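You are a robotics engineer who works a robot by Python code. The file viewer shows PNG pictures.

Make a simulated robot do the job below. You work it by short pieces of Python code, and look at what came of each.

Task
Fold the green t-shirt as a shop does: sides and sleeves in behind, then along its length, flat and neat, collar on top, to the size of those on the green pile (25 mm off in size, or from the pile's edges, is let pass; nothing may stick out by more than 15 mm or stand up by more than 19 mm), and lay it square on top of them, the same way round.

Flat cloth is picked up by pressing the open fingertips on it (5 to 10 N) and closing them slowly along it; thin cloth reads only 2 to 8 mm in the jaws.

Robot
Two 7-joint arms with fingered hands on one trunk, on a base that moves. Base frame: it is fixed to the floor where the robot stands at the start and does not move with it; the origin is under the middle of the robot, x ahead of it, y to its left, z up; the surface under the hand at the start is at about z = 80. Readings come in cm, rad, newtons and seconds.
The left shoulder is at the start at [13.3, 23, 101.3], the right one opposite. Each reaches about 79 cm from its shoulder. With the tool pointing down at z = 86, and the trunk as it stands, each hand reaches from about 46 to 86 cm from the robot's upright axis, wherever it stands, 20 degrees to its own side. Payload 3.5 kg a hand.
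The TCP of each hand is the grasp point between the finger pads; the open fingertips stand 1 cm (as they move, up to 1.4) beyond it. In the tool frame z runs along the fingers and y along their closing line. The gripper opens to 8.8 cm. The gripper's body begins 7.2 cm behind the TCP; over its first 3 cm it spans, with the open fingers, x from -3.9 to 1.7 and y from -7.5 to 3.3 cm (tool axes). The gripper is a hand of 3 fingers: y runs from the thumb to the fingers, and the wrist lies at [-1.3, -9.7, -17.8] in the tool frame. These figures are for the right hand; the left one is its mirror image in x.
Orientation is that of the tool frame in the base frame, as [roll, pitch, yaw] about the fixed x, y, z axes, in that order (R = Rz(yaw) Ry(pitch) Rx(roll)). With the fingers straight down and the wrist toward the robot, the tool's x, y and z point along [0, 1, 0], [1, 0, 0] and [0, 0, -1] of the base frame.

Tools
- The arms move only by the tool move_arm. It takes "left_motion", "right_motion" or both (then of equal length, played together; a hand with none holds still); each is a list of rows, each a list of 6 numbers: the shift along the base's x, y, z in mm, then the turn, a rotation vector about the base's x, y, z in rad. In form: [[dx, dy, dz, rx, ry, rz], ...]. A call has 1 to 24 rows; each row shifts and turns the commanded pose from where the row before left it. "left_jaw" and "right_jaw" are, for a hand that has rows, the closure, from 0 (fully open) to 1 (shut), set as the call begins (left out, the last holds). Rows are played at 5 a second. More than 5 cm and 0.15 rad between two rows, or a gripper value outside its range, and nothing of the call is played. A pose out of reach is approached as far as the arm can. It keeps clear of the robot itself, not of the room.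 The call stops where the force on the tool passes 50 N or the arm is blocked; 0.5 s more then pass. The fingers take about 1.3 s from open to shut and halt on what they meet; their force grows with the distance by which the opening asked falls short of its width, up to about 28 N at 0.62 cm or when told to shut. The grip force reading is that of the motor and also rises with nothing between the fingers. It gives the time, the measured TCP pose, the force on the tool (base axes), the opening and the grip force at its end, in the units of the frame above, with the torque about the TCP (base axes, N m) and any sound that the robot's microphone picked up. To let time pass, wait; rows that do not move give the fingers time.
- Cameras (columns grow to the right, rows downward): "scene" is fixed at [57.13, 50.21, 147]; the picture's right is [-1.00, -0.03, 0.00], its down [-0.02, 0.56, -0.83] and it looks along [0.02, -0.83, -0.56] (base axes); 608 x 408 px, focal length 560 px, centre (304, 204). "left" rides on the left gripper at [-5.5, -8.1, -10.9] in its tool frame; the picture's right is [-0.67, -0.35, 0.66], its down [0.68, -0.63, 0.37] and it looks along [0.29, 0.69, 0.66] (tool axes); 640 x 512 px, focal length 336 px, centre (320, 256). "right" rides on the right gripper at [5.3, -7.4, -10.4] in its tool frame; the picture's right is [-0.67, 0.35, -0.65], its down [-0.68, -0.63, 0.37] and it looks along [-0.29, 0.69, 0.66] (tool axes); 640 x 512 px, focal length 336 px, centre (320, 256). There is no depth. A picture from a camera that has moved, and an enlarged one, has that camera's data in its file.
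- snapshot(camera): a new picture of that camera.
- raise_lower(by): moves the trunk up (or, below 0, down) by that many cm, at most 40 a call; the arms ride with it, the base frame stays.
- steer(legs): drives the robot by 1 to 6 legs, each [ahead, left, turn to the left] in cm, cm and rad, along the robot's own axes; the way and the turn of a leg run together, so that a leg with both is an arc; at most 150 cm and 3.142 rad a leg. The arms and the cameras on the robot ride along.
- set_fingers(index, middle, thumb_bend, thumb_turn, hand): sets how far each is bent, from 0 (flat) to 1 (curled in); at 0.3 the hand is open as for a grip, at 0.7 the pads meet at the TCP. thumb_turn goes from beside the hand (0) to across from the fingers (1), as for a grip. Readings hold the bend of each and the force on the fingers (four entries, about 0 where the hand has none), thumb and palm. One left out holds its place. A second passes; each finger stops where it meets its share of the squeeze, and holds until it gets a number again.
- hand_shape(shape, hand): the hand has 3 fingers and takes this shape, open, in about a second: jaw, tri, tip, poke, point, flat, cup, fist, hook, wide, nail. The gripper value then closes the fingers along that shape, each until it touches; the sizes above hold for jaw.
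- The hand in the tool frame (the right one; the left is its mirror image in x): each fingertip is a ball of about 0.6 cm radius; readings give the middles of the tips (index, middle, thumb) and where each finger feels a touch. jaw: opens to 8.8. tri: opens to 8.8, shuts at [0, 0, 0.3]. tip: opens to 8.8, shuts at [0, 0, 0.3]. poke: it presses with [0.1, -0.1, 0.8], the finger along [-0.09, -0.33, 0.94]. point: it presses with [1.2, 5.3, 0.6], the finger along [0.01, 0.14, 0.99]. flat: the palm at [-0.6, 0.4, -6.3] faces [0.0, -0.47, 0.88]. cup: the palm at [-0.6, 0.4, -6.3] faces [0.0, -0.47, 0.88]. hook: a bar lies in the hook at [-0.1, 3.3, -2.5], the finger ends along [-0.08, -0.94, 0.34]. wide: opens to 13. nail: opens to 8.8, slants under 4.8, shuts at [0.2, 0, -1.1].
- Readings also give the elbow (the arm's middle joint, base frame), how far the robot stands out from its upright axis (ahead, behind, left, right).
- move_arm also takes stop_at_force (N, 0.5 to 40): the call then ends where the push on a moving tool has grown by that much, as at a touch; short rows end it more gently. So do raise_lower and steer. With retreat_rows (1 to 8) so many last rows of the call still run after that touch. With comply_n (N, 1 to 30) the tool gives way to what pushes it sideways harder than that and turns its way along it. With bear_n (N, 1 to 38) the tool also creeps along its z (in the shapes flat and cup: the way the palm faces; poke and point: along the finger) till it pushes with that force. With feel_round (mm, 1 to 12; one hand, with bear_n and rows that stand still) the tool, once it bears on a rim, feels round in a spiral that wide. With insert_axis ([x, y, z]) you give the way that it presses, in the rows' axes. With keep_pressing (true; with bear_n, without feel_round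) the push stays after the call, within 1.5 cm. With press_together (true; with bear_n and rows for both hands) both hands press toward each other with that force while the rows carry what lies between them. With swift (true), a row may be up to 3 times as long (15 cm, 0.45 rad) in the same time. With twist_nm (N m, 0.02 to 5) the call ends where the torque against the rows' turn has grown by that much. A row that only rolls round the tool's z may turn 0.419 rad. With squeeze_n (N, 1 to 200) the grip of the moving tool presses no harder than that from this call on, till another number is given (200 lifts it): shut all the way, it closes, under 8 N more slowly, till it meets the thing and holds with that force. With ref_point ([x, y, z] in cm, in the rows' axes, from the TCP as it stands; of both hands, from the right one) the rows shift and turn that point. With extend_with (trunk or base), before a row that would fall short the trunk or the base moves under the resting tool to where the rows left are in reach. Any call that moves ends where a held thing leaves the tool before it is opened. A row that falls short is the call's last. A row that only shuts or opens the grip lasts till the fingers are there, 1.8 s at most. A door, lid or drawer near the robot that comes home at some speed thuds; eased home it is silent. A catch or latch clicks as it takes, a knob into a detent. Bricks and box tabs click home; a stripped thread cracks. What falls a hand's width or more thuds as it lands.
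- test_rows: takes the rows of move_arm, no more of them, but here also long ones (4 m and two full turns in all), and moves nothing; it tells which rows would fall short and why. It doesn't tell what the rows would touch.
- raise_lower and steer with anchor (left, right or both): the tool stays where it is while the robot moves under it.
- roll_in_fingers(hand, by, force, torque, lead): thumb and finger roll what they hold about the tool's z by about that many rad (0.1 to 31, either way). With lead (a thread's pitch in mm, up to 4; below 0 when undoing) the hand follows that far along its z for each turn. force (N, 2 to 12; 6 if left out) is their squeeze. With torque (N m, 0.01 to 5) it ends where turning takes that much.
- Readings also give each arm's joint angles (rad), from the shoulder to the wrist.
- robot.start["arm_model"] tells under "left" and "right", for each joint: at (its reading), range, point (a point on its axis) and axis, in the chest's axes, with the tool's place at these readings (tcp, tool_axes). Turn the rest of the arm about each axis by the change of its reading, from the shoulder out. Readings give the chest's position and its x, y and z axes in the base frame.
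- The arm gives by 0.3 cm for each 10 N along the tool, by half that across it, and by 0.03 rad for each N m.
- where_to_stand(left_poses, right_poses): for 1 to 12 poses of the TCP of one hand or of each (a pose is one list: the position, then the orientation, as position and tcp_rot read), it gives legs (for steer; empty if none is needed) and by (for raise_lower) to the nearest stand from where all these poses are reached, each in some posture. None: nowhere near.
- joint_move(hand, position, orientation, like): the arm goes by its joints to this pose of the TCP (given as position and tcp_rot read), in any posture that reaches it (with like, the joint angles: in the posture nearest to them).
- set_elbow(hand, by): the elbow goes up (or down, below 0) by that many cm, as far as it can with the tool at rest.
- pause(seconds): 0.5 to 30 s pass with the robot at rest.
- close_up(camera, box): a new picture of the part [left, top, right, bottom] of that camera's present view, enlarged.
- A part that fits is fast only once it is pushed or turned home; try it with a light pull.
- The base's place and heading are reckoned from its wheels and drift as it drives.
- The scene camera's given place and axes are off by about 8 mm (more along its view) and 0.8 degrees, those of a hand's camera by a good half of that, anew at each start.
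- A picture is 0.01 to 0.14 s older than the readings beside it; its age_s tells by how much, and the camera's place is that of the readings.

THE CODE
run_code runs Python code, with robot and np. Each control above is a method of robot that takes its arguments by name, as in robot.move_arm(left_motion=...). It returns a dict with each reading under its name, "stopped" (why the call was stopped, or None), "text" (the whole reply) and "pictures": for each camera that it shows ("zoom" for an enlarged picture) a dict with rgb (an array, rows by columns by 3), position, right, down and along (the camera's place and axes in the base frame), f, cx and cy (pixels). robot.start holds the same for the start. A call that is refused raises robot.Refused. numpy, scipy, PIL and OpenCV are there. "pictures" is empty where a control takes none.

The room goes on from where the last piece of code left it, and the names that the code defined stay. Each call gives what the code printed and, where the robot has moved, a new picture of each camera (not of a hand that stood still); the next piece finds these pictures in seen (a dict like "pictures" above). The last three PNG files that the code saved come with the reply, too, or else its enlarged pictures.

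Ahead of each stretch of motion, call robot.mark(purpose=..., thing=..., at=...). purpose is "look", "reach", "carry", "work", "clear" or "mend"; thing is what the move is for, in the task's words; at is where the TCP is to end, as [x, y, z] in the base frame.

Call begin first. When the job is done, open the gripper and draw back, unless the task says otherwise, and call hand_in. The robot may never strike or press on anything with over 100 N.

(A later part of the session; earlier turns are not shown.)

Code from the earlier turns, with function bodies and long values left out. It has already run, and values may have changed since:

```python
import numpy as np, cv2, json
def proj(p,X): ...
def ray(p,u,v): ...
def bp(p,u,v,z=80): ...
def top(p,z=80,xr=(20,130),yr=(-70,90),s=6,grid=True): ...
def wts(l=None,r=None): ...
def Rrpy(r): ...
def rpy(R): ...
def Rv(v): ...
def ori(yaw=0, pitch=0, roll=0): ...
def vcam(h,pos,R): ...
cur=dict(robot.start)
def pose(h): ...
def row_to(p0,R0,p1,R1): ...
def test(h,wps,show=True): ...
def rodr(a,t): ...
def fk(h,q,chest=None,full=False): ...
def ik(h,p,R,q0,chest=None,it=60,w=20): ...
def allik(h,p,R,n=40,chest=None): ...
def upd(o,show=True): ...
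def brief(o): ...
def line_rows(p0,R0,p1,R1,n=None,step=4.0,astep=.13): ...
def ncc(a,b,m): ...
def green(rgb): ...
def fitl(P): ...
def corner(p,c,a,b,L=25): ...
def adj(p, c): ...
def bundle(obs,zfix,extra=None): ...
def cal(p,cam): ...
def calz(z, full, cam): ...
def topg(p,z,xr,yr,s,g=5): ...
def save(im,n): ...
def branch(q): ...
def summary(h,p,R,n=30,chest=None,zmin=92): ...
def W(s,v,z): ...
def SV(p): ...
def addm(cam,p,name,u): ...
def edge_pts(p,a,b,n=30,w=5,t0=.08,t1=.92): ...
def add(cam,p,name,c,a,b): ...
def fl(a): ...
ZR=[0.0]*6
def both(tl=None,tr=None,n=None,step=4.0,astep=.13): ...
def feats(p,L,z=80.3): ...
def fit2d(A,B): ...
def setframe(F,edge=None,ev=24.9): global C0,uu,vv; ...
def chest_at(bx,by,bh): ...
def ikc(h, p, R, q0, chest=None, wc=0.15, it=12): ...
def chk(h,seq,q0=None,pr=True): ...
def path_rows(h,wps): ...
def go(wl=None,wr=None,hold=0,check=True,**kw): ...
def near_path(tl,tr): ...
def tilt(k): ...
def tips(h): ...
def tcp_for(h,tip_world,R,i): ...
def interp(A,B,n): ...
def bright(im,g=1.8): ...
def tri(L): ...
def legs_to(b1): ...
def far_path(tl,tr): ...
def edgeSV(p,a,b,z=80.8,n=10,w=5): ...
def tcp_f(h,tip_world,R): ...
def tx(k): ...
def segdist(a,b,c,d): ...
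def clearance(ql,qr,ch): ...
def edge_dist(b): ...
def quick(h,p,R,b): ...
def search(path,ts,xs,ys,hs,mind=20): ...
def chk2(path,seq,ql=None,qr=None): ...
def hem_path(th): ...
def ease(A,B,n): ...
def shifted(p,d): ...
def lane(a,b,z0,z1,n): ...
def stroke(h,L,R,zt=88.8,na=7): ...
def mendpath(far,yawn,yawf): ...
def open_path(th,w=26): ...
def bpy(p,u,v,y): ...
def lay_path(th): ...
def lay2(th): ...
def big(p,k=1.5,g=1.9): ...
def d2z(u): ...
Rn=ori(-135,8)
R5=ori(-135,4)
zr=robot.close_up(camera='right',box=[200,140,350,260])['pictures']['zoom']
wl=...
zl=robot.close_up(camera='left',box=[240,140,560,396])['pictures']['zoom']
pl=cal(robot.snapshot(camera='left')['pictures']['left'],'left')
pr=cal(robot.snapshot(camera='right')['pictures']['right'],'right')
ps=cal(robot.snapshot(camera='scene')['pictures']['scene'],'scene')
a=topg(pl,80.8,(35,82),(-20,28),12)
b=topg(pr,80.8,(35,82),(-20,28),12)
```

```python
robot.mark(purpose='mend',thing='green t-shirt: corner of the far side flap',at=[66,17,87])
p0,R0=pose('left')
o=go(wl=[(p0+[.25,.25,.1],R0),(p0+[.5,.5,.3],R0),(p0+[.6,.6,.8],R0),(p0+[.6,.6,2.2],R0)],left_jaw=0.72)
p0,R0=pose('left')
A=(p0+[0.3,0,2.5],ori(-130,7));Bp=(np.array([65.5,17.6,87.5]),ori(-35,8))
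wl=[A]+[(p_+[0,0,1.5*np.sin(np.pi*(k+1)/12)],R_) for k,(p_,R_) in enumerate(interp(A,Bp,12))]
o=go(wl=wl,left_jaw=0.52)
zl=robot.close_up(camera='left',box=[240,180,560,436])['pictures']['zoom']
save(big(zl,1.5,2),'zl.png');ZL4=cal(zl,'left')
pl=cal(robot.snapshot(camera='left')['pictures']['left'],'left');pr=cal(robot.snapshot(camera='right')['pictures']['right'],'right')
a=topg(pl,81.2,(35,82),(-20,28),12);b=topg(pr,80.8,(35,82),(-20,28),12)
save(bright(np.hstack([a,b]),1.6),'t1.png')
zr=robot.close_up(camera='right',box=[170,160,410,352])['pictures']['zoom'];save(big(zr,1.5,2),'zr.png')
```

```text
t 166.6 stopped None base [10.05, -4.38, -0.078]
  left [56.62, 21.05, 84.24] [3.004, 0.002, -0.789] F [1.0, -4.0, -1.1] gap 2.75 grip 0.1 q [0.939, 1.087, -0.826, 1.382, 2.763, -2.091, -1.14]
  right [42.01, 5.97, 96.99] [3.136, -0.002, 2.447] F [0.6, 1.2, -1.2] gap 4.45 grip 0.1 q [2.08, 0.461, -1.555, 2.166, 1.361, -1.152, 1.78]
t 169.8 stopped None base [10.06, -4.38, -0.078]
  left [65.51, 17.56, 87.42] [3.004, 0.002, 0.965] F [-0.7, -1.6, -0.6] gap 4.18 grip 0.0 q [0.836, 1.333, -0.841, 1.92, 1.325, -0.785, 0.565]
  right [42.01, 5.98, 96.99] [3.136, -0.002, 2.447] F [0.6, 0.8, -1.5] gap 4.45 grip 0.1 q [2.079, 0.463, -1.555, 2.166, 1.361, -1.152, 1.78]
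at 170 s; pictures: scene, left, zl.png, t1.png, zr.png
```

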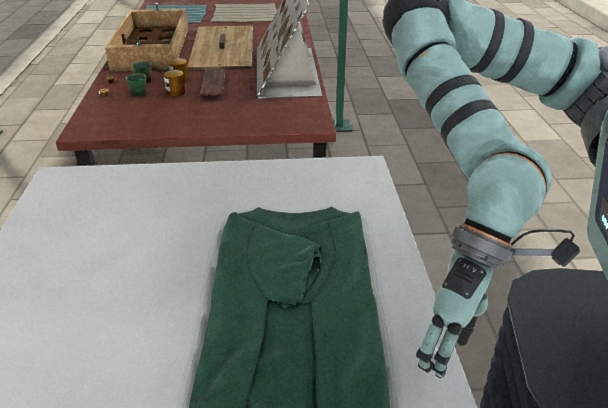

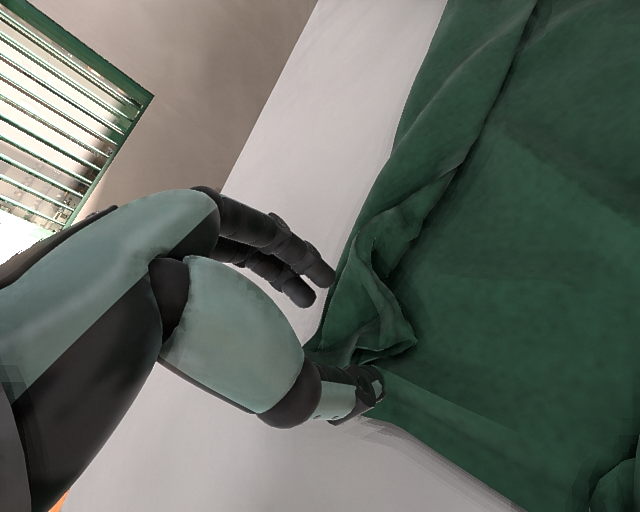

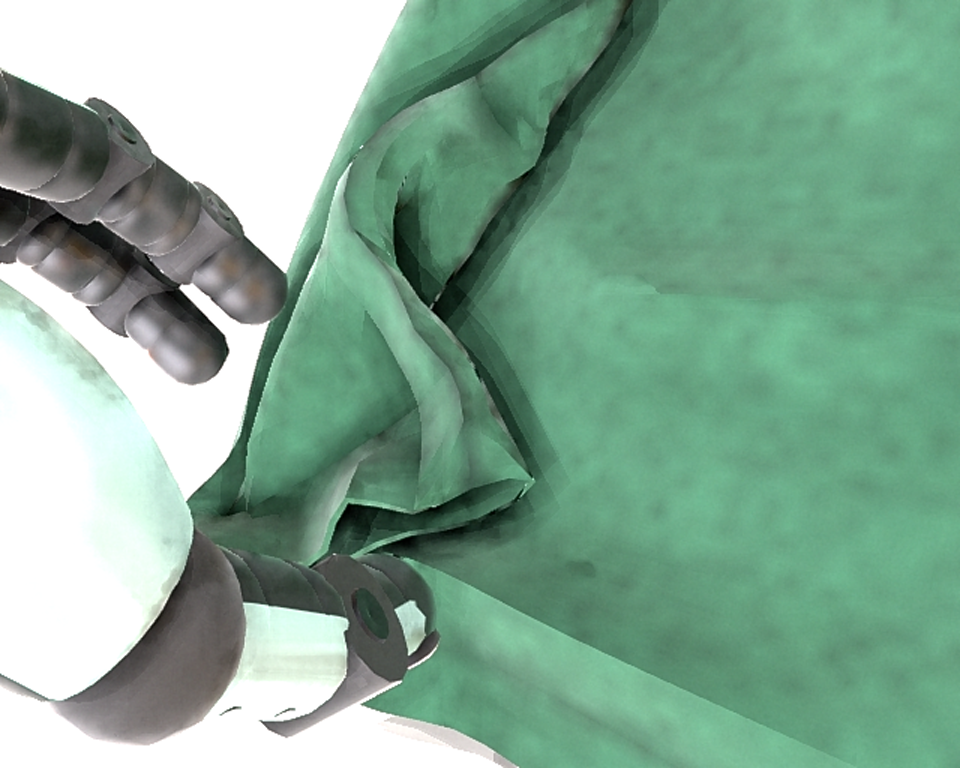

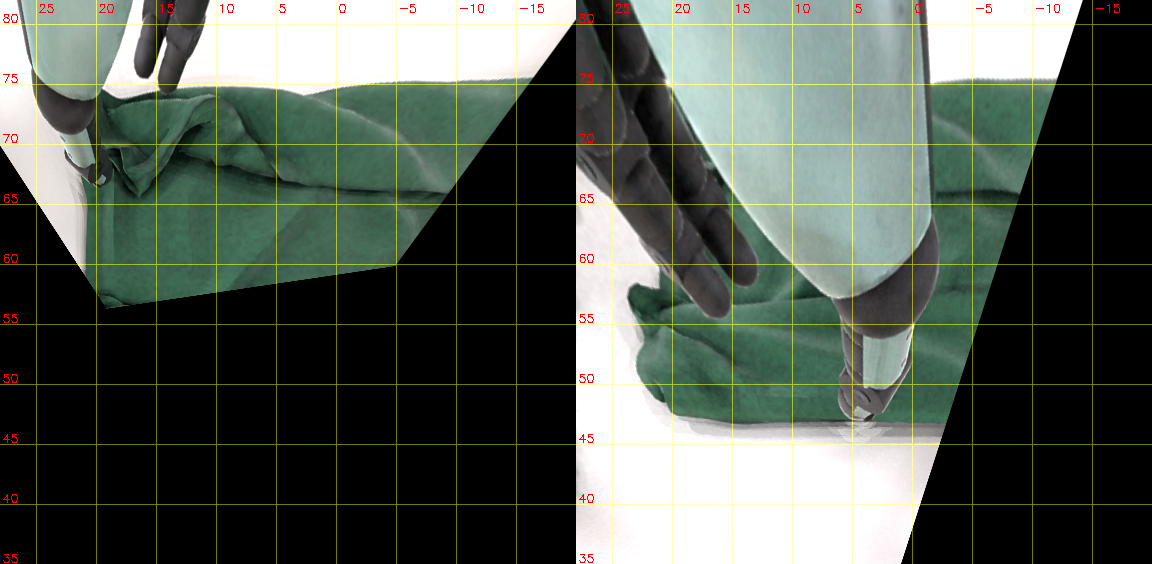

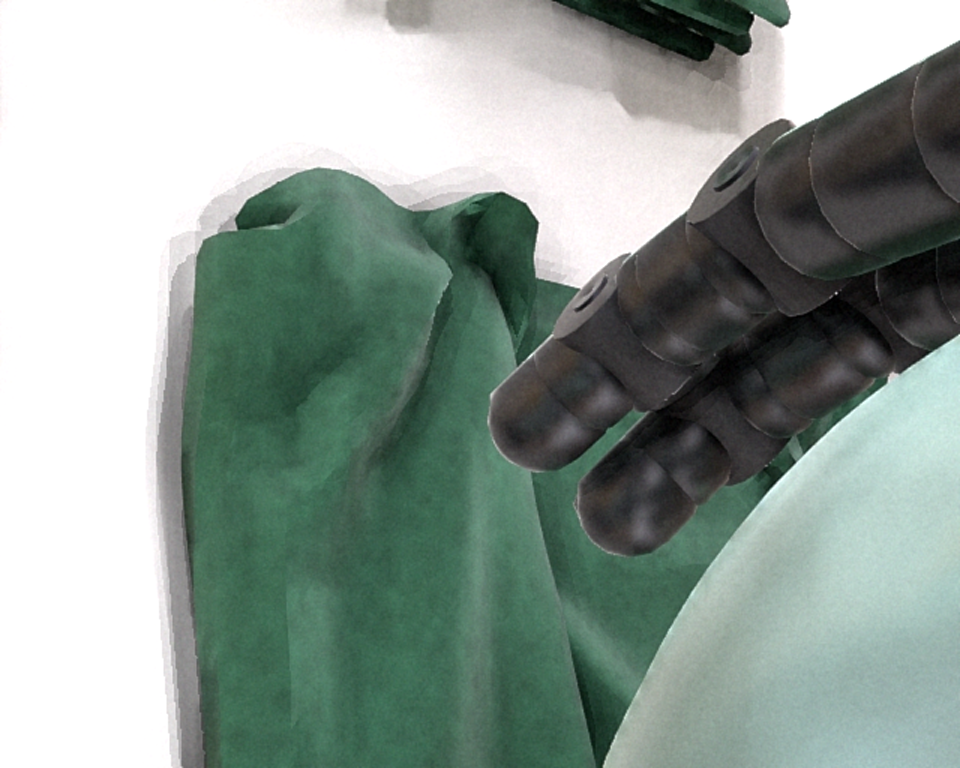

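```python
Rf=ori(-18,8)
o=go(wl=interp(pose('left'),(np.array([65.6,17.0,85.0]),Rf),3))
zl=robot.close_up(camera='left',box=[240,180,560,436])['pictures']['zoom']
save(big(zl,1.5,1.8),'zl.png');ZL5=cal(zl,'left');print(tips('left').round(1))
```

```text
t 170.7 stopped None base [10.06, -4.38, -0.078]
  left [65.69, 17.04, 85.05] [2.995, 0.0, 1.26] F [-0.2, -1.3, 0.5] gap 4.18 grip 0.0 q [0.756, 1.218, -0.792, 1.984, 0.955, -1.033, 1.134]
  right [42.03, 5.96, 96.99] [3.136, -0.002, 2.447] F [1.0, 0.7, -1.5] gap 4.45 grip 0.0 q [2.079, 0.463, -1.555, 2.166, 1.361, -1.15, 1.78]
[[68.1 15.7 85.2]
 [68.5 17.2 85.2]
 [63.1 17.9 84.4]]
at 171 s; pictures: scene, left, zl.png
```

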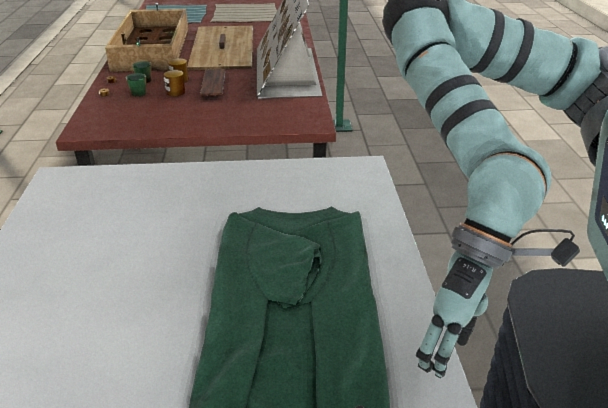

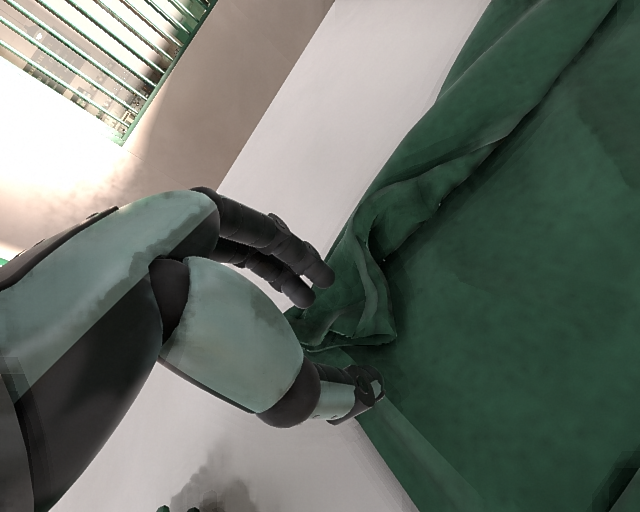

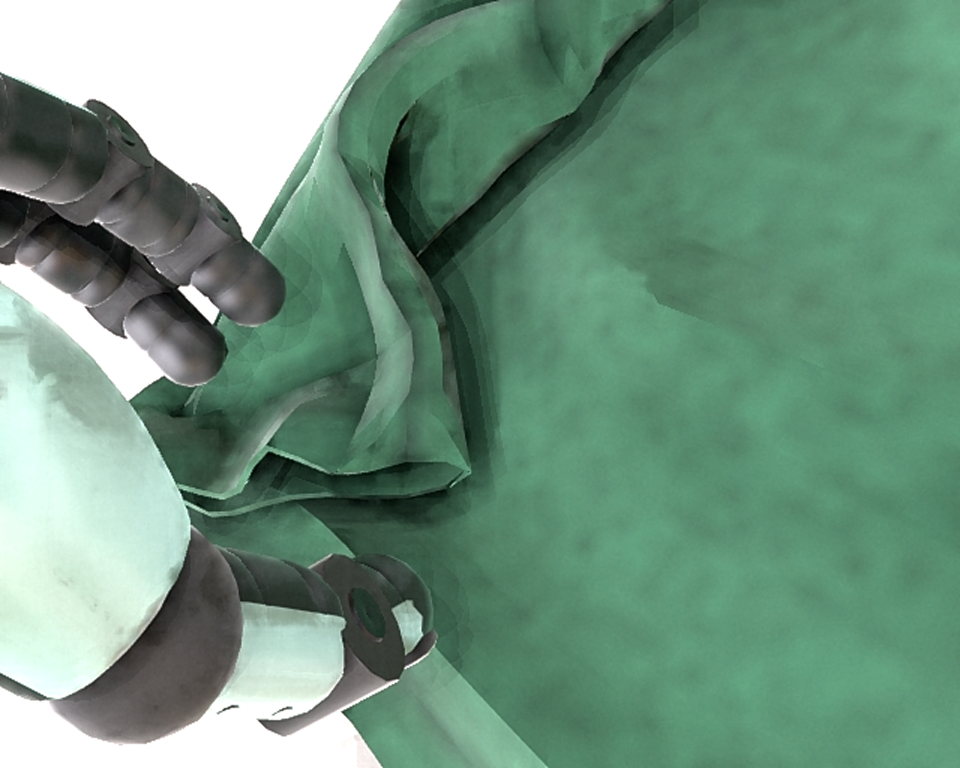

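```python
for n,a,b in [('corner',(533,482),(470,472)),('hem1',(413,512),(330,473)),('hem2',(347,500),(268,448)),('seam',(433,305),(418,256)),('pleat',(405,178),(408,110)),('s2',(543,150),(577,110))]:
    X,e=tri([(ZL4,d2z(a)),(ZL5,d2z(b))]);print(n,X.round(1),e)
```

```text
corner [66.1 16.3 80.5] [0.02, 0.02]
hem1 [67.3 17.7 82. ] [0.01, 0.01]
hem2 [68.2 18.1 82.7] [0.02, 0.02]
seam [68.8 13.7 81.8] [0.05, 0.05]
pleat [69.2 11.7 83.6] [0.03, 0.03]
s2 [67.3 10.1 82.1] [0.08, 0.08]
at 171 s; pictures: none, as the robot has not moved
```

```python
Rf=ori(-14,8)
o=go(wl=interp(pose('left'),(np.array([65.9,16.5,81.85]),Rf),3))
zl=robot.close_up(camera='left',box=[240,200,480,392])['pictures']['zoom']
save(big(zl,1.5,1.8),'zl.png');print(tips('left').round(1),cur['left_finger forces'])
```

```text
t 171.7 stopped None base [10.06, -4.38, -0.078]
  left [65.76, 16.47, 81.77] [3.009, -0.002, 1.323] F [-0.1, -0.5, 0.0] gap 4.18 grip 0.0 q [0.721, 1.127, -0.808, 1.939, 0.85, -1.084, 1.22]
  right [42.02, 5.97, 96.99] [3.136, -0.002, 2.447] F [0.8, 0.3, -1.6] gap 4.45 grip 0.0 q [2.08, 0.461, -1.555, 2.166, 1.361, -1.152, 1.78]
[[68.3 15.3 81.8]
 [68.5 16.8 81.8]
 [63.1 17.2 81.2]] [0.1, 0.1, 0.1, 0.0, 0.0, 0.0]
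at 172 s; pictures: scene, left, zl.png
```

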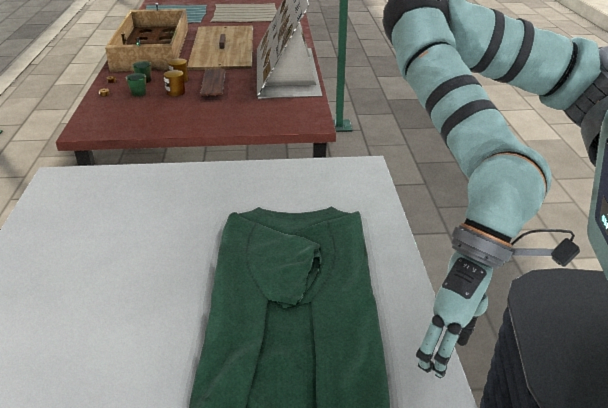

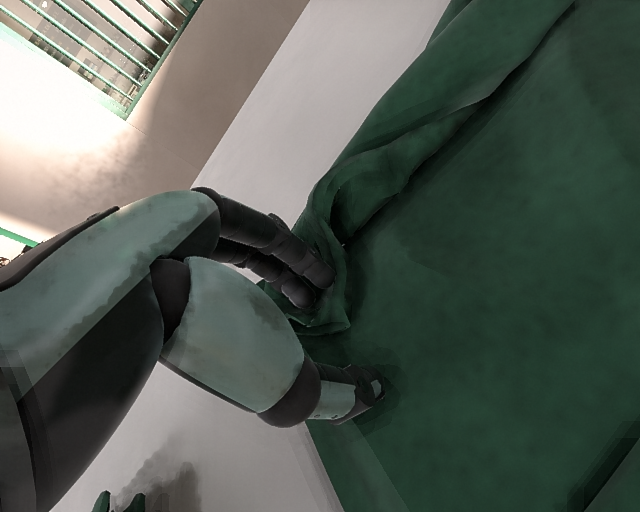

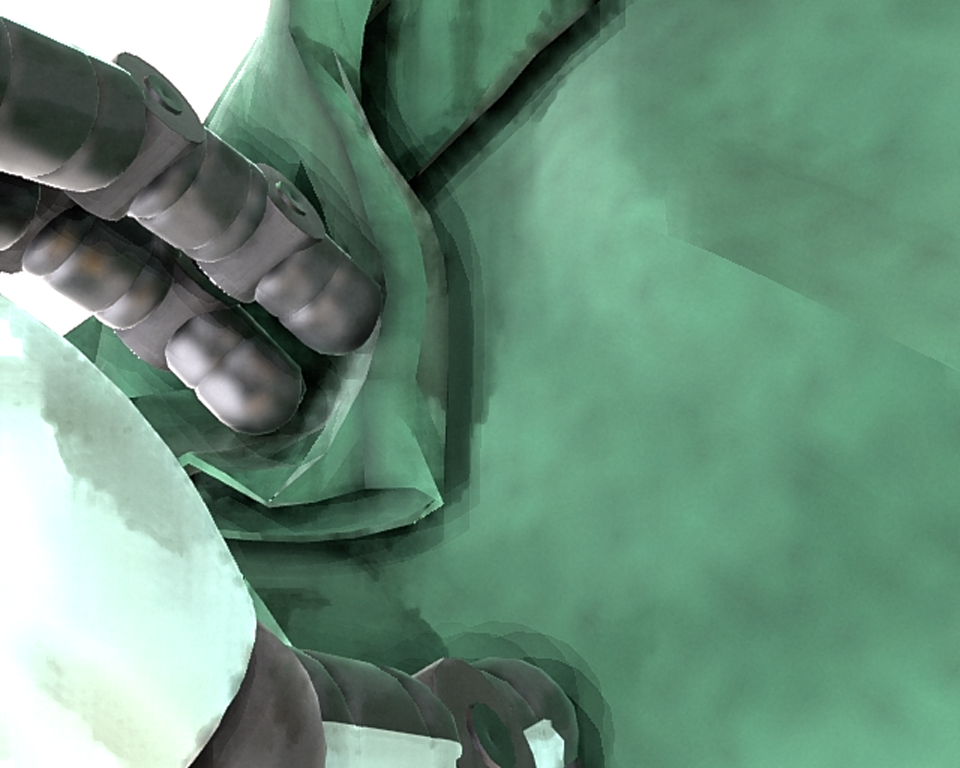

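```python
rows=[[1.5,-0.4,-0.35,0,0,0]]*7+[[1.5,-0.4,0,0,0,0]]*3+[ZR]*2
o=upd(robot.move_arm(left_motion=rows,left_jaw=1,squeeze_n=7.5))
zl=robot.close_up(camera='left',box=[240,200,480,392])['pictures']['zoom']
save(big(zl,1.5,1.8),'zl.png');print(tips('left').round(1),cur['left_finger forces'])
p0,R0=pose('left')
robot.mark(purpose='mend',thing='green t-shirt: far side flap',at=[70,19.3,89.5])
wl=[(p0+[0,.2,.7],R0),(p0+[.5,1.2,2.4],ori(-16,8)),(p0+[1.2,2.2,4.3],ori(-19,8)),(p0+[2.0,2.9,6.2],ori(-22,8)),(np.array([70,19.3,89.5]),ori(-25,8))]
o=go(wl=wl,hold=1,squeeze_n=16,left_jaw=1)
zl=robot.close_up(camera='left',box=[240,180,560,436])['pictures']['zoom']
save(big(zl,1.5,1.8),'zl2.png')
```

```text
t 174.6 stopped None base [10.06, -4.38, -0.078]
  left [67.34, 16.04, 81.55] [3.009, -0.002, 1.321] F [0.1, -1.0, 0.5] gap 0.0 grip 7.6 q [0.756, 1.089, -0.819, 1.871, 0.862, -1.072, 1.183]
  right [42.02, 5.97, 96.98] [3.136, -0.002, 2.447] F [1.0, 0.8, -0.9] gap 4.45 grip 0.1 q [2.079, 0.461, -1.555, 2.166, 1.361, -1.152, 1.78]
[[67.2 15.7 81.4]
 [67.5 16.9 81.1]
 [66.7 16.3 81.2]] [0.0, 0.1, 0.0, 0.0, 0.0, 0.0]
t 176.5 stopped None base [10.05, -4.38, -0.078]
  left [70.03, 19.32, 89.61] [2.998, 0.002, 1.134] F [0.0, -1.8, -0.7] gap 0.0 grip 15.2 q [0.908, 1.278, -0.808, 1.799, 1.307, -0.906, 0.712]
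  right [42.02, 5.97, 96.98] [3.136, -0.002, 2.447] F [0.7, 0.8, -0.7] gap 4.45 grip 0.0 q [2.08, 0.463, -1.555, 2.166, 1.361, -1.152, 1.78]
at 177 s; pictures: scene, left, zl.png, zl2.png
```

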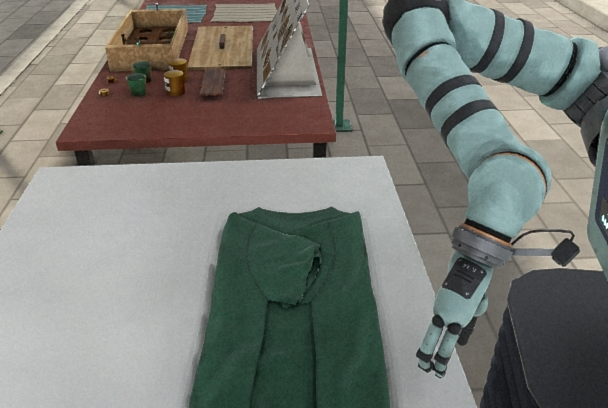

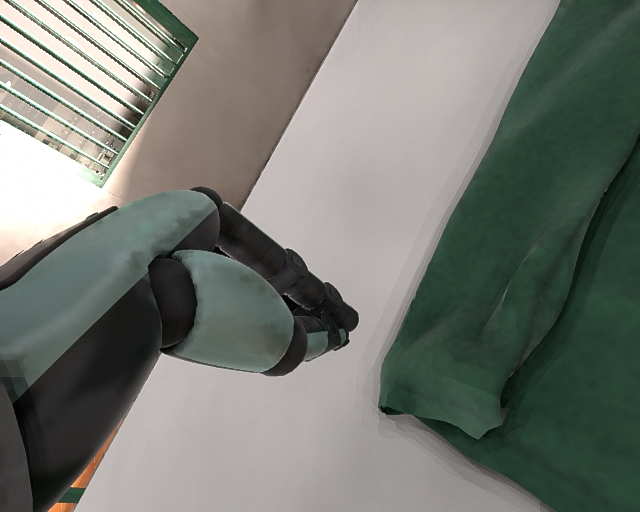

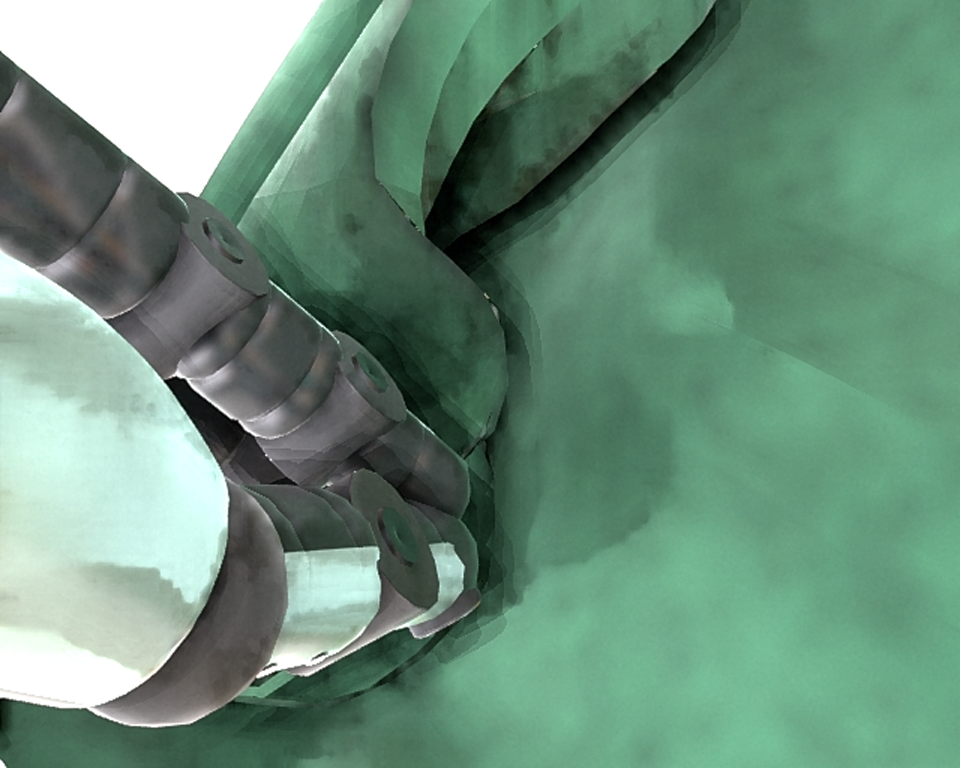

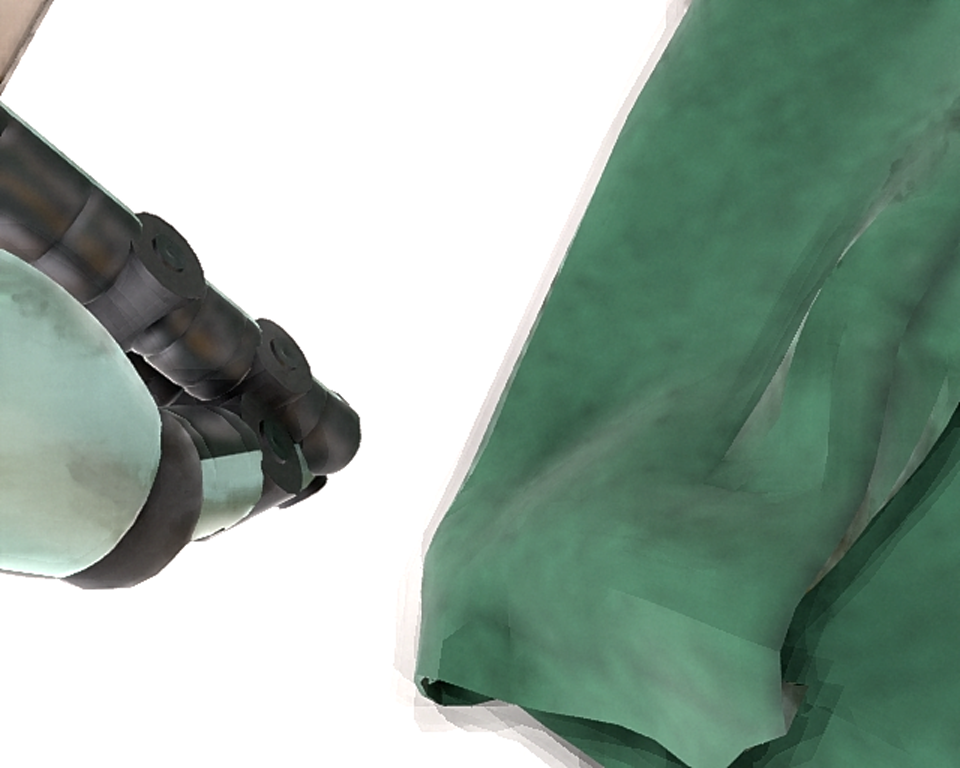

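```python
pl=cal(robot.snapshot(camera='left')['pictures']['left'],'left');pr=cal(robot.snapshot(camera='right')['pictures']['right'],'right');ps=cal(robot.snapshot(camera='scene')['pictures']['scene'],'scene')
a=topg(pl,81.0,(42,82),(-12,28),16);b=topg(pr,80.8,(42,82),(-12,28),16)
save(bright(np.hstack([a,b]),1.7),'t1.png')
zl=robot.close_up(camera='left',box=[360,280,600,472])['pictures']['zoom'];ZL6=cal(zl,'left')
save(big(zl,1.5,2.0),'zl.png')
save(bright(topg(ps,80.8,(35,82),(-55,8),14),1.6),'t2.png')
```

```text
at 177 s; pictures: t1.png, zl.png, t2.png
```

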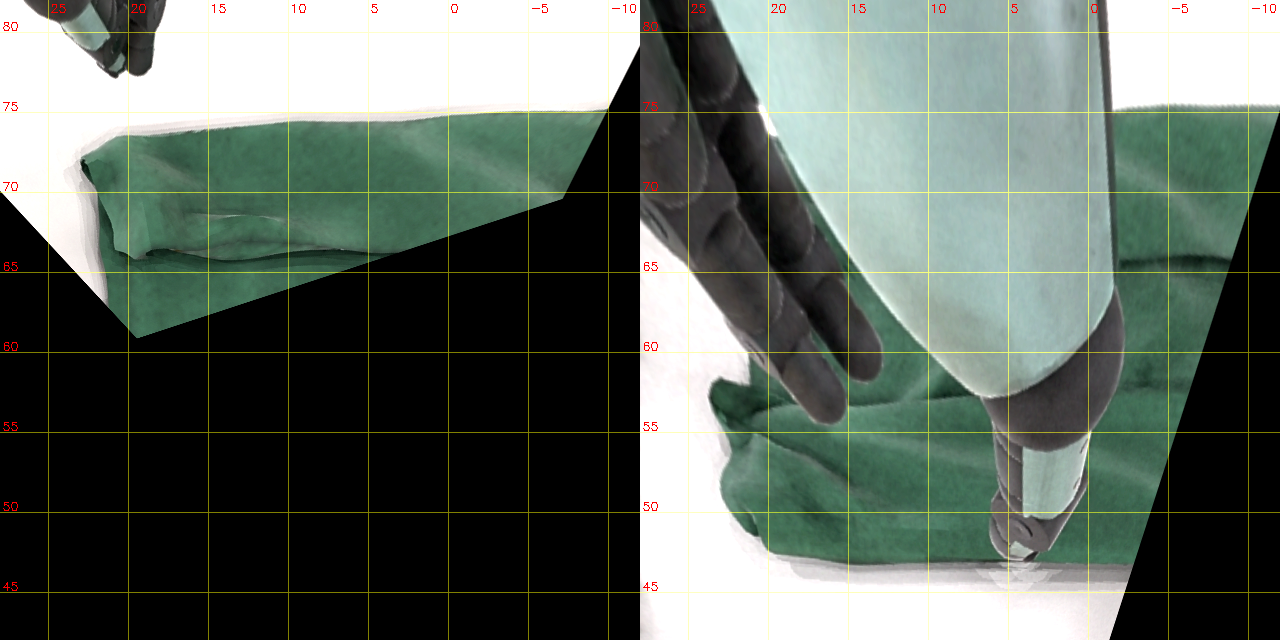

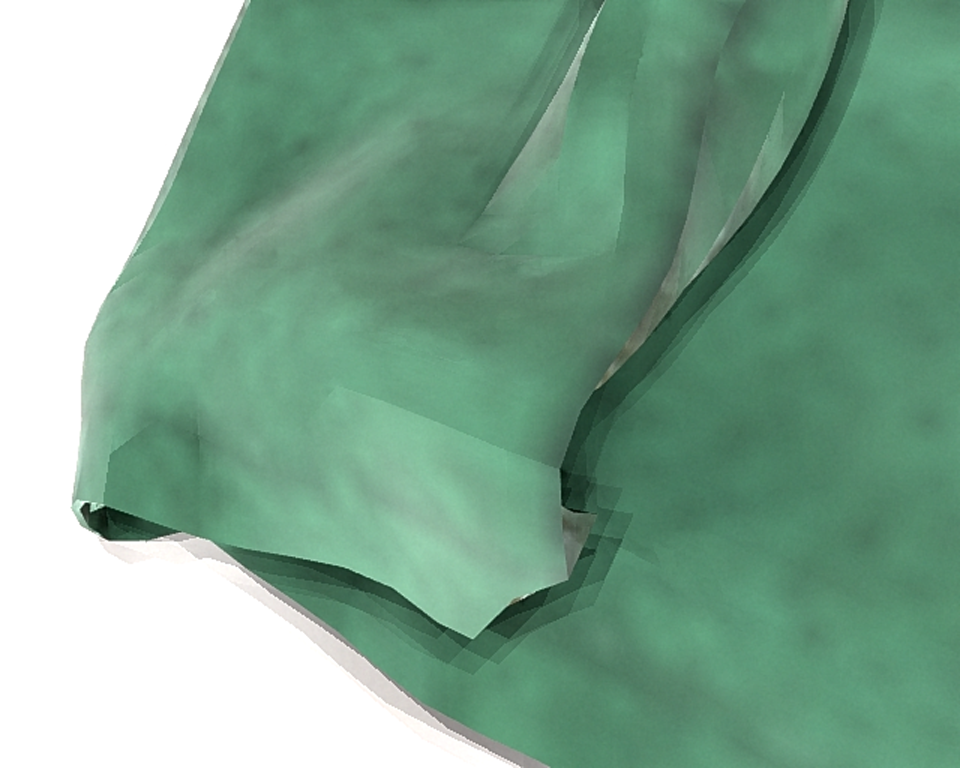

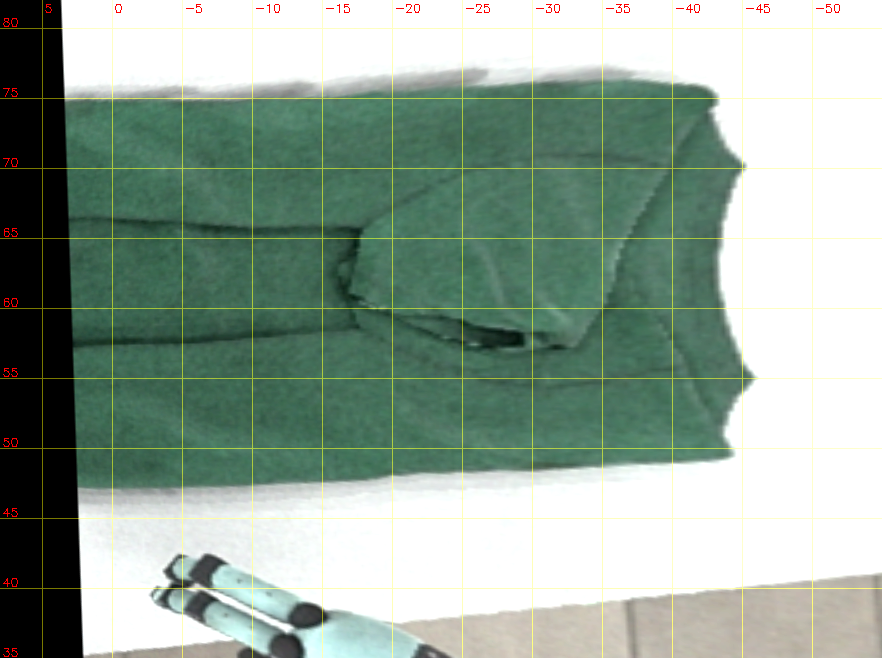

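```python
zs=cal(robot.close_up(camera='scene',box=[390,310,490,390])['pictures']['zoom'],'scene')
im=zs['rgb'].copy();im=np.ascontiguousarray(im)
for t in tips('right'):
    for d,c in(((0,0,0),(255,0,0)),((-.3,1.2,0),(0,255,0))):
        u,_=proj(zs,t+np.array(d));cv2.circle(im,(int(u[0]),int(u[1])),int(.6*zs['f']/_),c,1)
save(cv2.resize(im,None,fx=1.5,fy=1.5),'zs.png')
zs2=cal(robot.close_up(camera='scene',box=[190,185,400,325])['pictures']['zoom'],'scene')
save(big(zs2,1.6,1.5),'zs2.png')
zr=robot.close_up(camera='right',box=[170,160,410,352])['pictures']['zoom'];ZRn=cal(zr,'right')
for u in [(203,240),(237,225),(320,168),(500,193),(537,222),(185,450),(200,700),(540,280),(450,270)]:
    print(u,bp(ZRn,*d2z(u),80.6).round(1),bp(ZRn,*d2z(u),82).round(1))
for u in [(75,505),(105,540),(85,345),(130,260),(245,0),(472,638),(185,535),(420,705)]:
    print(u,bp(ZL6,*d2z(u),80.4).round(1),bp(ZL6,*d2z(u),81.5).round(1))
```

```text
(203, 240) [47.7 20.1 80.6] [47.  19.3 82. ]
(237, 225) [48.7 20.8 80.6] [47.9 19.9 82. ]
(320, 168) [51.2 23.  80.6] [50.3 22.  82. ]
(500, 193) [57.4 23.8 80.6] [56.1 22.8 82. ]
(537, 222) [58.7 23.1 80.6] [57.3 22.1 82. ]
(185, 450) [47.  14.7 80.6] [46.3 14.2 82. ]
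(200, 700) [47.   9.3 80.6] [46.3  9.  82. ]
(540, 280) [58.4 21.1 80.6] [57.1 20.2 82. ]
(450, 270) [55.1 20.8 80.6] [53.9 19.9 82. ]
(75, 505) [72.6 23.  80.4] [71.8 22.7 81.5]
(105, 540) [71.8 23.1 80.4] [71.1 22.8 81.5]
(85, 345) [73.9 20.9 80.4] [73.  20.7 81.5]
(130, 260) [73.9 19.3 80.4] [73.1 19.2 81.5]
(245, 0) [74.5 14.3 80.4] [73.5 14.6 81.5]
(472, 638) [66.6 20.9 80.4] [66.2 20.8 81.5]
(185, 535) [70.7 22.2 80.4] [70.  22.  81.5]
(420, 705) [66.8 22.  80.4] [66.4 21.8 81.5]
at 177 s; pictures: zs.png, zs2.png
```

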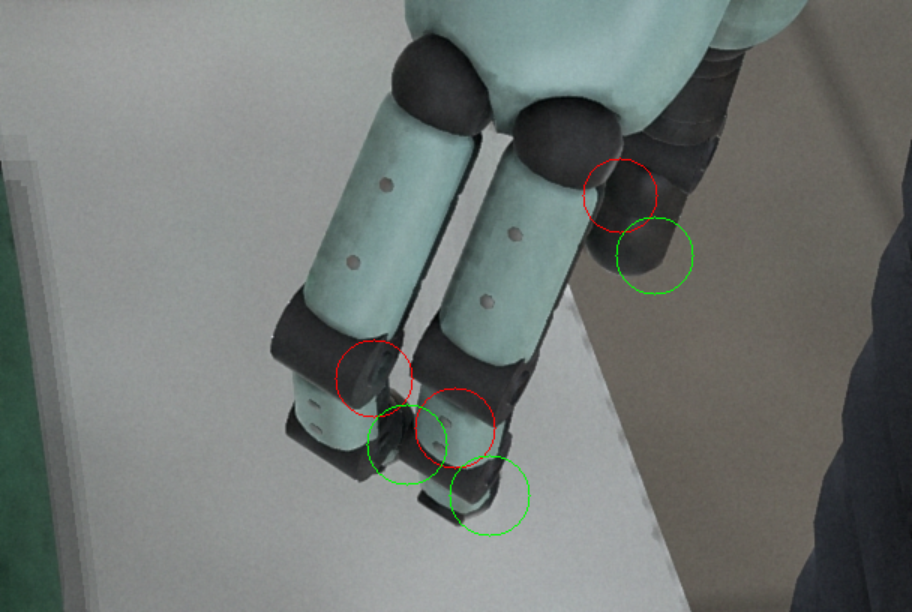

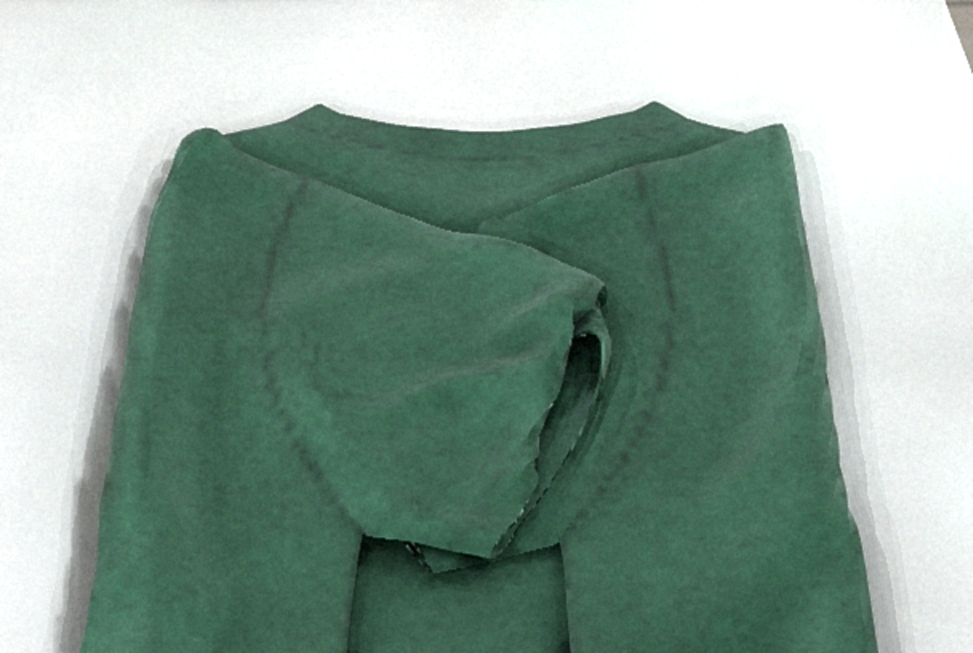

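```python
YAW=2.4
C0=np.array([60.1,21.6]);vv=np.array([np.cos(np.radians(YAW)),np.sin(np.radians(YAW))]);uu=np.array([vv[1],-vv[0]]);u3=np.r_[uu,0];v3=np.r_[vv,0]
G=dict(left=dict(s=3.3,v=-10.0,yaw=-38),right=dict(s=2.2,v=9.3,yaw=42))
SEND=61.0
def fold_path(th):
    a=np.radians(th);c=np.cos(a)
    z=81.3+28*(0.6*np.sin(a)+0.4*(1-np.sqrt(c*c+.01)+.005))+1.6*np.clip((th-120)/60,0,1)
    k=np.clip((th-6)/54,0,1);kk=np.clip((th-80)/90,0,1);out={}
    for h,sg in(('left',-1),('right',1)):
        g=G[h];se=SEND+(2.75-g['s'])
        s=(g['s']+se)/2-(se-g['s'])/2*c
        out[h]=(W(s,g['v']+sg*.3*k,z),tx(25*kk)@ori(g['yaw']+(YAW+sg*90-g['yaw'])*k))
    return out
print(search(fold_path,[0,20,45,70,90],range(0,16,2),range(-8,12,2),[0,5,10,15,20,25])[:8])
print(search(fold_path,[90,120,150,180],range(6,22,2),range(-44,-20,2),[10,15,20,25,30,35,40])[:8])
for b in [(6,2,.27),(7,0,.3)]:
    print(b,edge_dist(b));ql,qr=chk2(fold_path,[(t,b) for t in(0,15,30,45,60,75,90)])
```

```text
[(np.float64(6.531558020533957), 12, -2, 25), (np.float64(6.425623170872335), 12, 0, 20), (np.float64(6.143514690758657), 12, 2, 20), (np.float64(5.852413532300808), 12, -4, 25), (np.float64(5.811419009688613), 12, 4, 15), (np.float64(5.646782947340874), 12, 2, 15), (np.float64(5.553601584943593), 12, 0, 25), (np.float64(5.453415428557172), 12, 6, 15)]
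[(np.float64(5.541056582407364), 16, -36, 30), (np.float64(5.465046771161084), 16, -40, 35), (np.float64(5.1882397540426055), 16, -30, 20), (np.float64(5.1767617459782755), 16, -34, 25), (np.float64(5.0035891289457695), 16, -38, 35), (np.float64(4.880450079420335), 16, -32, 25), (np.float64(4.769449672851309), 16, -44, 40), (np.float64(4.734329058467232), 16, -38, 30)]
(6, 2, 0.27) 28.8035
0 [6.   2.   0.27] L err 0.0 m 0.63 [ 1.   0.8 -1.1  1.9  1.2 -1.1  0.7] ez 99 | R err 0.0 m 0.79 [ 1.5  0.4 -1.6  0.9  1.4 -0.8  0.8] ez 108 | clear 18
15 [6.   2.   0.27] L err 0.0 m 0.60 [ 1.1  0.8 -1.1  1.9  1.4 -1.2  0.6] ez 102 | R err 0.0 m 0.89 [ 1.5  0.5 -1.4  1.   1.5 -0.9  0.6] ez 109 | clear 19
30 [6.   2.   0.27] L err 0.0 m 0.65 [ 1.3  0.8 -1.   1.9  1.7 -1.2  0.3] ez 106 | R err 0.0 m 1.00 [ 1.5  0.6 -1.2  1.1  1.8 -1.1  0.2] ez 110 | clear 19
45 [6.   2.   0.27] L err 0.0 m 0.77 [ 1.4  0.6 -1.   1.7  1.9 -1.3  0.1] ez 108 | R err 0.0 m 0.85 [ 1.5  0.7 -1.   1.1  2.  -1.3 -0.1] ez 110 | clear 20
60 [6.   2.   0.27] L err 0.0 m 0.71 [ 1.6  0.4 -1.   1.5  2.2 -1.5 -0. ] ez 111 | R err 0.0 m 0.63 [ 1.5  0.7 -0.7  1.   2.2 -1.7 -0.3] ez 111 | clear 20
75 [6.   2.   0.27] L err 0.0 m 0.67 [ 1.7  0.3 -0.9  1.3  2.2 -1.5  0.1] ez 114 | R err 0.0 m 0.53 [ 1.4  0.9 -0.6  1.   2.3 -2.  -0.2] ez 112 | clear 20
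90 [6.   2.   0.27] L err 0.0 m 0.43 [ 1.9  0.  -0.9  1.   2.2 -1.6  0. ] ez 118 | R err 0.0 m 0.40 [ 1.4  0.9 -0.4  1.   2.5 -2.2 -0.2] ez 112 | clear 17
(7, 0, 0.3) 28.014499999999998
0 [7.  0.  0.3] L err 0.0 m 0.61 [ 1.   0.8 -1.1  1.9  1.2 -1.1  0.6] ez 100 | R err 0.0 m 0.80 [ 1.5  0.4 -1.6  1.   1.4 -0.8  0.9] ez 108 | clear 18
15 [7.  0.  0.3] L err 0.0 m 0.59 [ 1.1  0.8 -1.   1.9  1.4 -1.2  0.5] ez 103 | R err 0.0 m 0.90 [ 1.5  0.5 -1.4  1.1  1.5 -0.9  0.7] ez 109 | clear 19
30 [7.  0.  0.3] L err 0.0 m 0.64 [ 1.3  0.8 -1.   1.9  1.7 -1.2  0.3] ez 106 | R err 0.0 m 1.01 [ 1.5  0.6 -1.2  1.1  1.7 -1.   0.3] ez 110 | clear 19
45 [7.  0.  0.3] L err 0.0 m 0.75 [ 1.4  0.7 -1.   1.8  2.  -1.4  0.1] ez 108 | R err 0.0 m 0.87 [ 1.5  0.7 -1.   1.2  2.  -1.3 -0.1] ez 111 | clear 20
60 [7.  0.  0.3] L err 0.0 m 0.69 [ 1.6  0.5 -1.   1.6  2.2 -1.5 -0. ] ez 111 | R err 0.0 m 0.64 [ 1.4  0.8 -0.8  1.1  2.2 -1.7 -0.2] ez 111 | clear 20
75 [7.  0.  0.3] L err 0.0 m 0.68 [ 1.7  0.3 -0.9  1.4  2.2 -1.5  0.1] ez 114 | R err 0.0 m 0.52 [ 1.4  0.9 -0.6  1.1  2.3 -1.9 -0.2] ez 112 | clear 20
90 [7.  0.  0.3] L err 0.0 m 0.47 [ 1.9  0.1 -0.9  1.1  2.2 -1.6  0.1] ez 117 | R err 0.0 m 0.40 [ 1.3  1.  -0.4  1.1  2.5 -2.1 -0.2] ez 112 | clear 19
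at 177 s; pictures: none, as the robot has not moved
```

```python
B1=(11.0,-2.0,0.40);B2=(15.5,-36,0.5)
ql,qr=chk2(fold_path,[(t,B1) for t in(0,20,45,70,90)]+[(90,tuple(np.array(B1)+(np.array(B2)-B1)*k)) for k in(.25,.5,.75,1)]+[(t,B2) for t in(110,130,150,165,180)])
print(edge_dist(B1),edge_dist(B2),cur['stands out'])
robot.mark(purpose='reach',thing='green t-shirt: hem corners',at=[50,18.5,86])
o=upd(robot.steer(legs=legs_to(B1)));print(o['text'][:300])
```

```text
0 [11.  -2.   0.4] L err 0.0 m 0.55 [ 1.   0.8 -1.1  2.   1.2 -1.1  0.6] ez 99 | R err 0.0 m 0.96 [ 1.5  0.6 -1.6  1.3  1.2 -0.9  1.3] ez 109 | clear 18
20 [11.  -2.   0.4] L err 0.0 m 0.54 [ 1.2  0.8 -1.1  2.   1.5 -1.2  0.4] ez 104 | R err 0.0 m 1.11 [ 1.5  0.7 -1.5  1.4  1.4 -0.9  0.9] ez 112 | clear 19
45 [11.  -2.   0.4] L err 0.0 m 0.66 [ 1.4  0.7 -1.   1.8  2.  -1.3  0.1] ez 109 | R err 0.0 m 0.89 [ 1.5  1.  -1.2  1.5  2.  -1.1  0.1] ez 114 | clear 20
70 [11.  -2.   0.4] L err 0.0 m 0.66 [ 1.7  0.4 -1.   1.6  2.2 -1.5  0.1] ez 114 | R err 0.0 m 0.49 [ 1.4  1.2 -0.9  1.5  2.4 -1.5 -0.2] ez 115 | clear 20
90 [11.  -2.   0.4] L err 0.0 m 0.48 [ 1.9  0.1 -1.   1.3  2.2 -1.5  0.1] ez 118 | R err 0.0 m 0.32 [ 1.2  1.3 -0.5  1.5  2.5 -1.8 -0.2] ez 113 | clear 20
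90 [ 12.12 -10.5    0.43] L err 0.0 m 0.59 [ 1.8  0.3 -0.9  1.5  2.3 -1.6  0.1] ez 116 | R err 0.0 m 0.49 [ 1.2  1.2 -0.5  1.5  2.4 -1.8  0. ] ez 112 | clear 20
90 [ 13.25 -19.     0.45] L err 0.0 m 0.49 [ 1.7  0.5 -0.9  1.6  2.4 -1.7  0.1] ez 115 | R err 0.0 m 0.63 [ 1.3  1.  -0.6  1.5  2.2 -1.7  0.1] ez 112 | clear 20
90 [ 14.38 -27.5    0.48] L err 0.0 m 0.37 [ 1.6  0.6 -0.8  1.7  2.5 -1.8  0. ] ez 114 | R err 0.0 m 0.77 [ 1.4  0.8 -0.6  1.4  2.1 -1.7  0.2] ez 112 | clear 20
90 [ 15.5 -36.    0.5] L err 0.0 m 0.23 [ 1.5  0.8 -0.7  1.7  2.6 -2.  -0.1] ez 113 | R err 0.0 m 0.89 [ 1.6  0.6 -0.7  1.2  2.  -1.6  0.2] ez 113 | clear 20
110 [ 15.5 -36.    0.5] L err 0.0 m 0.47 [ 1.6  0.6 -0.9  1.7  2.4 -1.8  0.1] ez 113 | R err 0.0 m 0.85 [ 1.2  0.9 -0.5  1.6  2.  -1.5  0.1] ez 108 | clear 20
130 [ 15.5 -36.    0.5] L err 0.0 m 0.70 [ 1.6  0.3 -1.1  1.7  2.2 -1.7  0.1] ez 112 | R err 0.0 m 0.75 [ 0.8  1.  -0.3  1.8  2.1 -1.4 -0.1] ez 103 | clear 20
150 [ 15.5 -36.    0.5] L err 0.0 m 0.49 [ 1.7  0.1 -1.2  1.5  2.  -1.6  0.2] ez 110 | R err 0.0 m 0.72 [ 0.5  1.  -0.1  1.8  2.1 -1.3 -0.4] ez 98 | clear 20
165 [ 15.5 -36.    0.5] L err 0.0 m 0.35 [ 1.7 -0.1 -1.3  1.3  1.9 -1.5  0.1] ez 109 | R err 0.0 m 0.68 [ 0.3  0.9  0.   1.7  2.2 -1.4 -0.6] ez 95 | clear 20
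180 [ 15.5 -36.    0.5] L err 0.0 m 0.27 [ 1.6 -0.1 -1.4  1.2  1.9 -1.5  0.1] ez 107 | R err 0.0 m 0.68 [ 0.3  0.8  0.   1.6  2.2 -1.4 -0.8] ez 92 | clear 20
24.240499999999997 23.265 [61.0, 26.0, 56.0, 30.0]
t 179.0 stopped None base [11.16, -1.73, 0.426]
  left [52.09, 47.65, 89.53] [2.998, 0.002, 1.637] F [0.4, -0.8, -1.0] gap 0.0 grip 15.6 q [0.908, 1.276, -0.808, 1.801, 1.304, -0.906, 0.714]
  right [33.98, 22.54, 96.96] [3.14, -0.002, 2.95] F [0.4, 0.0, -0.4] gap 4.45 grip 0.0 q [2.08, 0.461, -1.555, 2.162, 1.365, -1.15, 1.775]
time_s: 179.0
left_position: [52.09, 47.65, 89.53]
left_tcp_rot: [2.998, 0.002, 1.637]
left_force: [0.4, -0.8, -1.0]
left_moment: [0.12, -0.04, 0.08]
left_finger_gap: 0.0
left_grip_force: 15.6
left_shape: jaw
left_bend: [0.73, 0.7, 0.7, 1.0]
left_finger forces: [0.1, 0.0, 0.1, 0.0, 0.1, 0.1]
left_fi
at 179 s; pictures: scene, right, left
```

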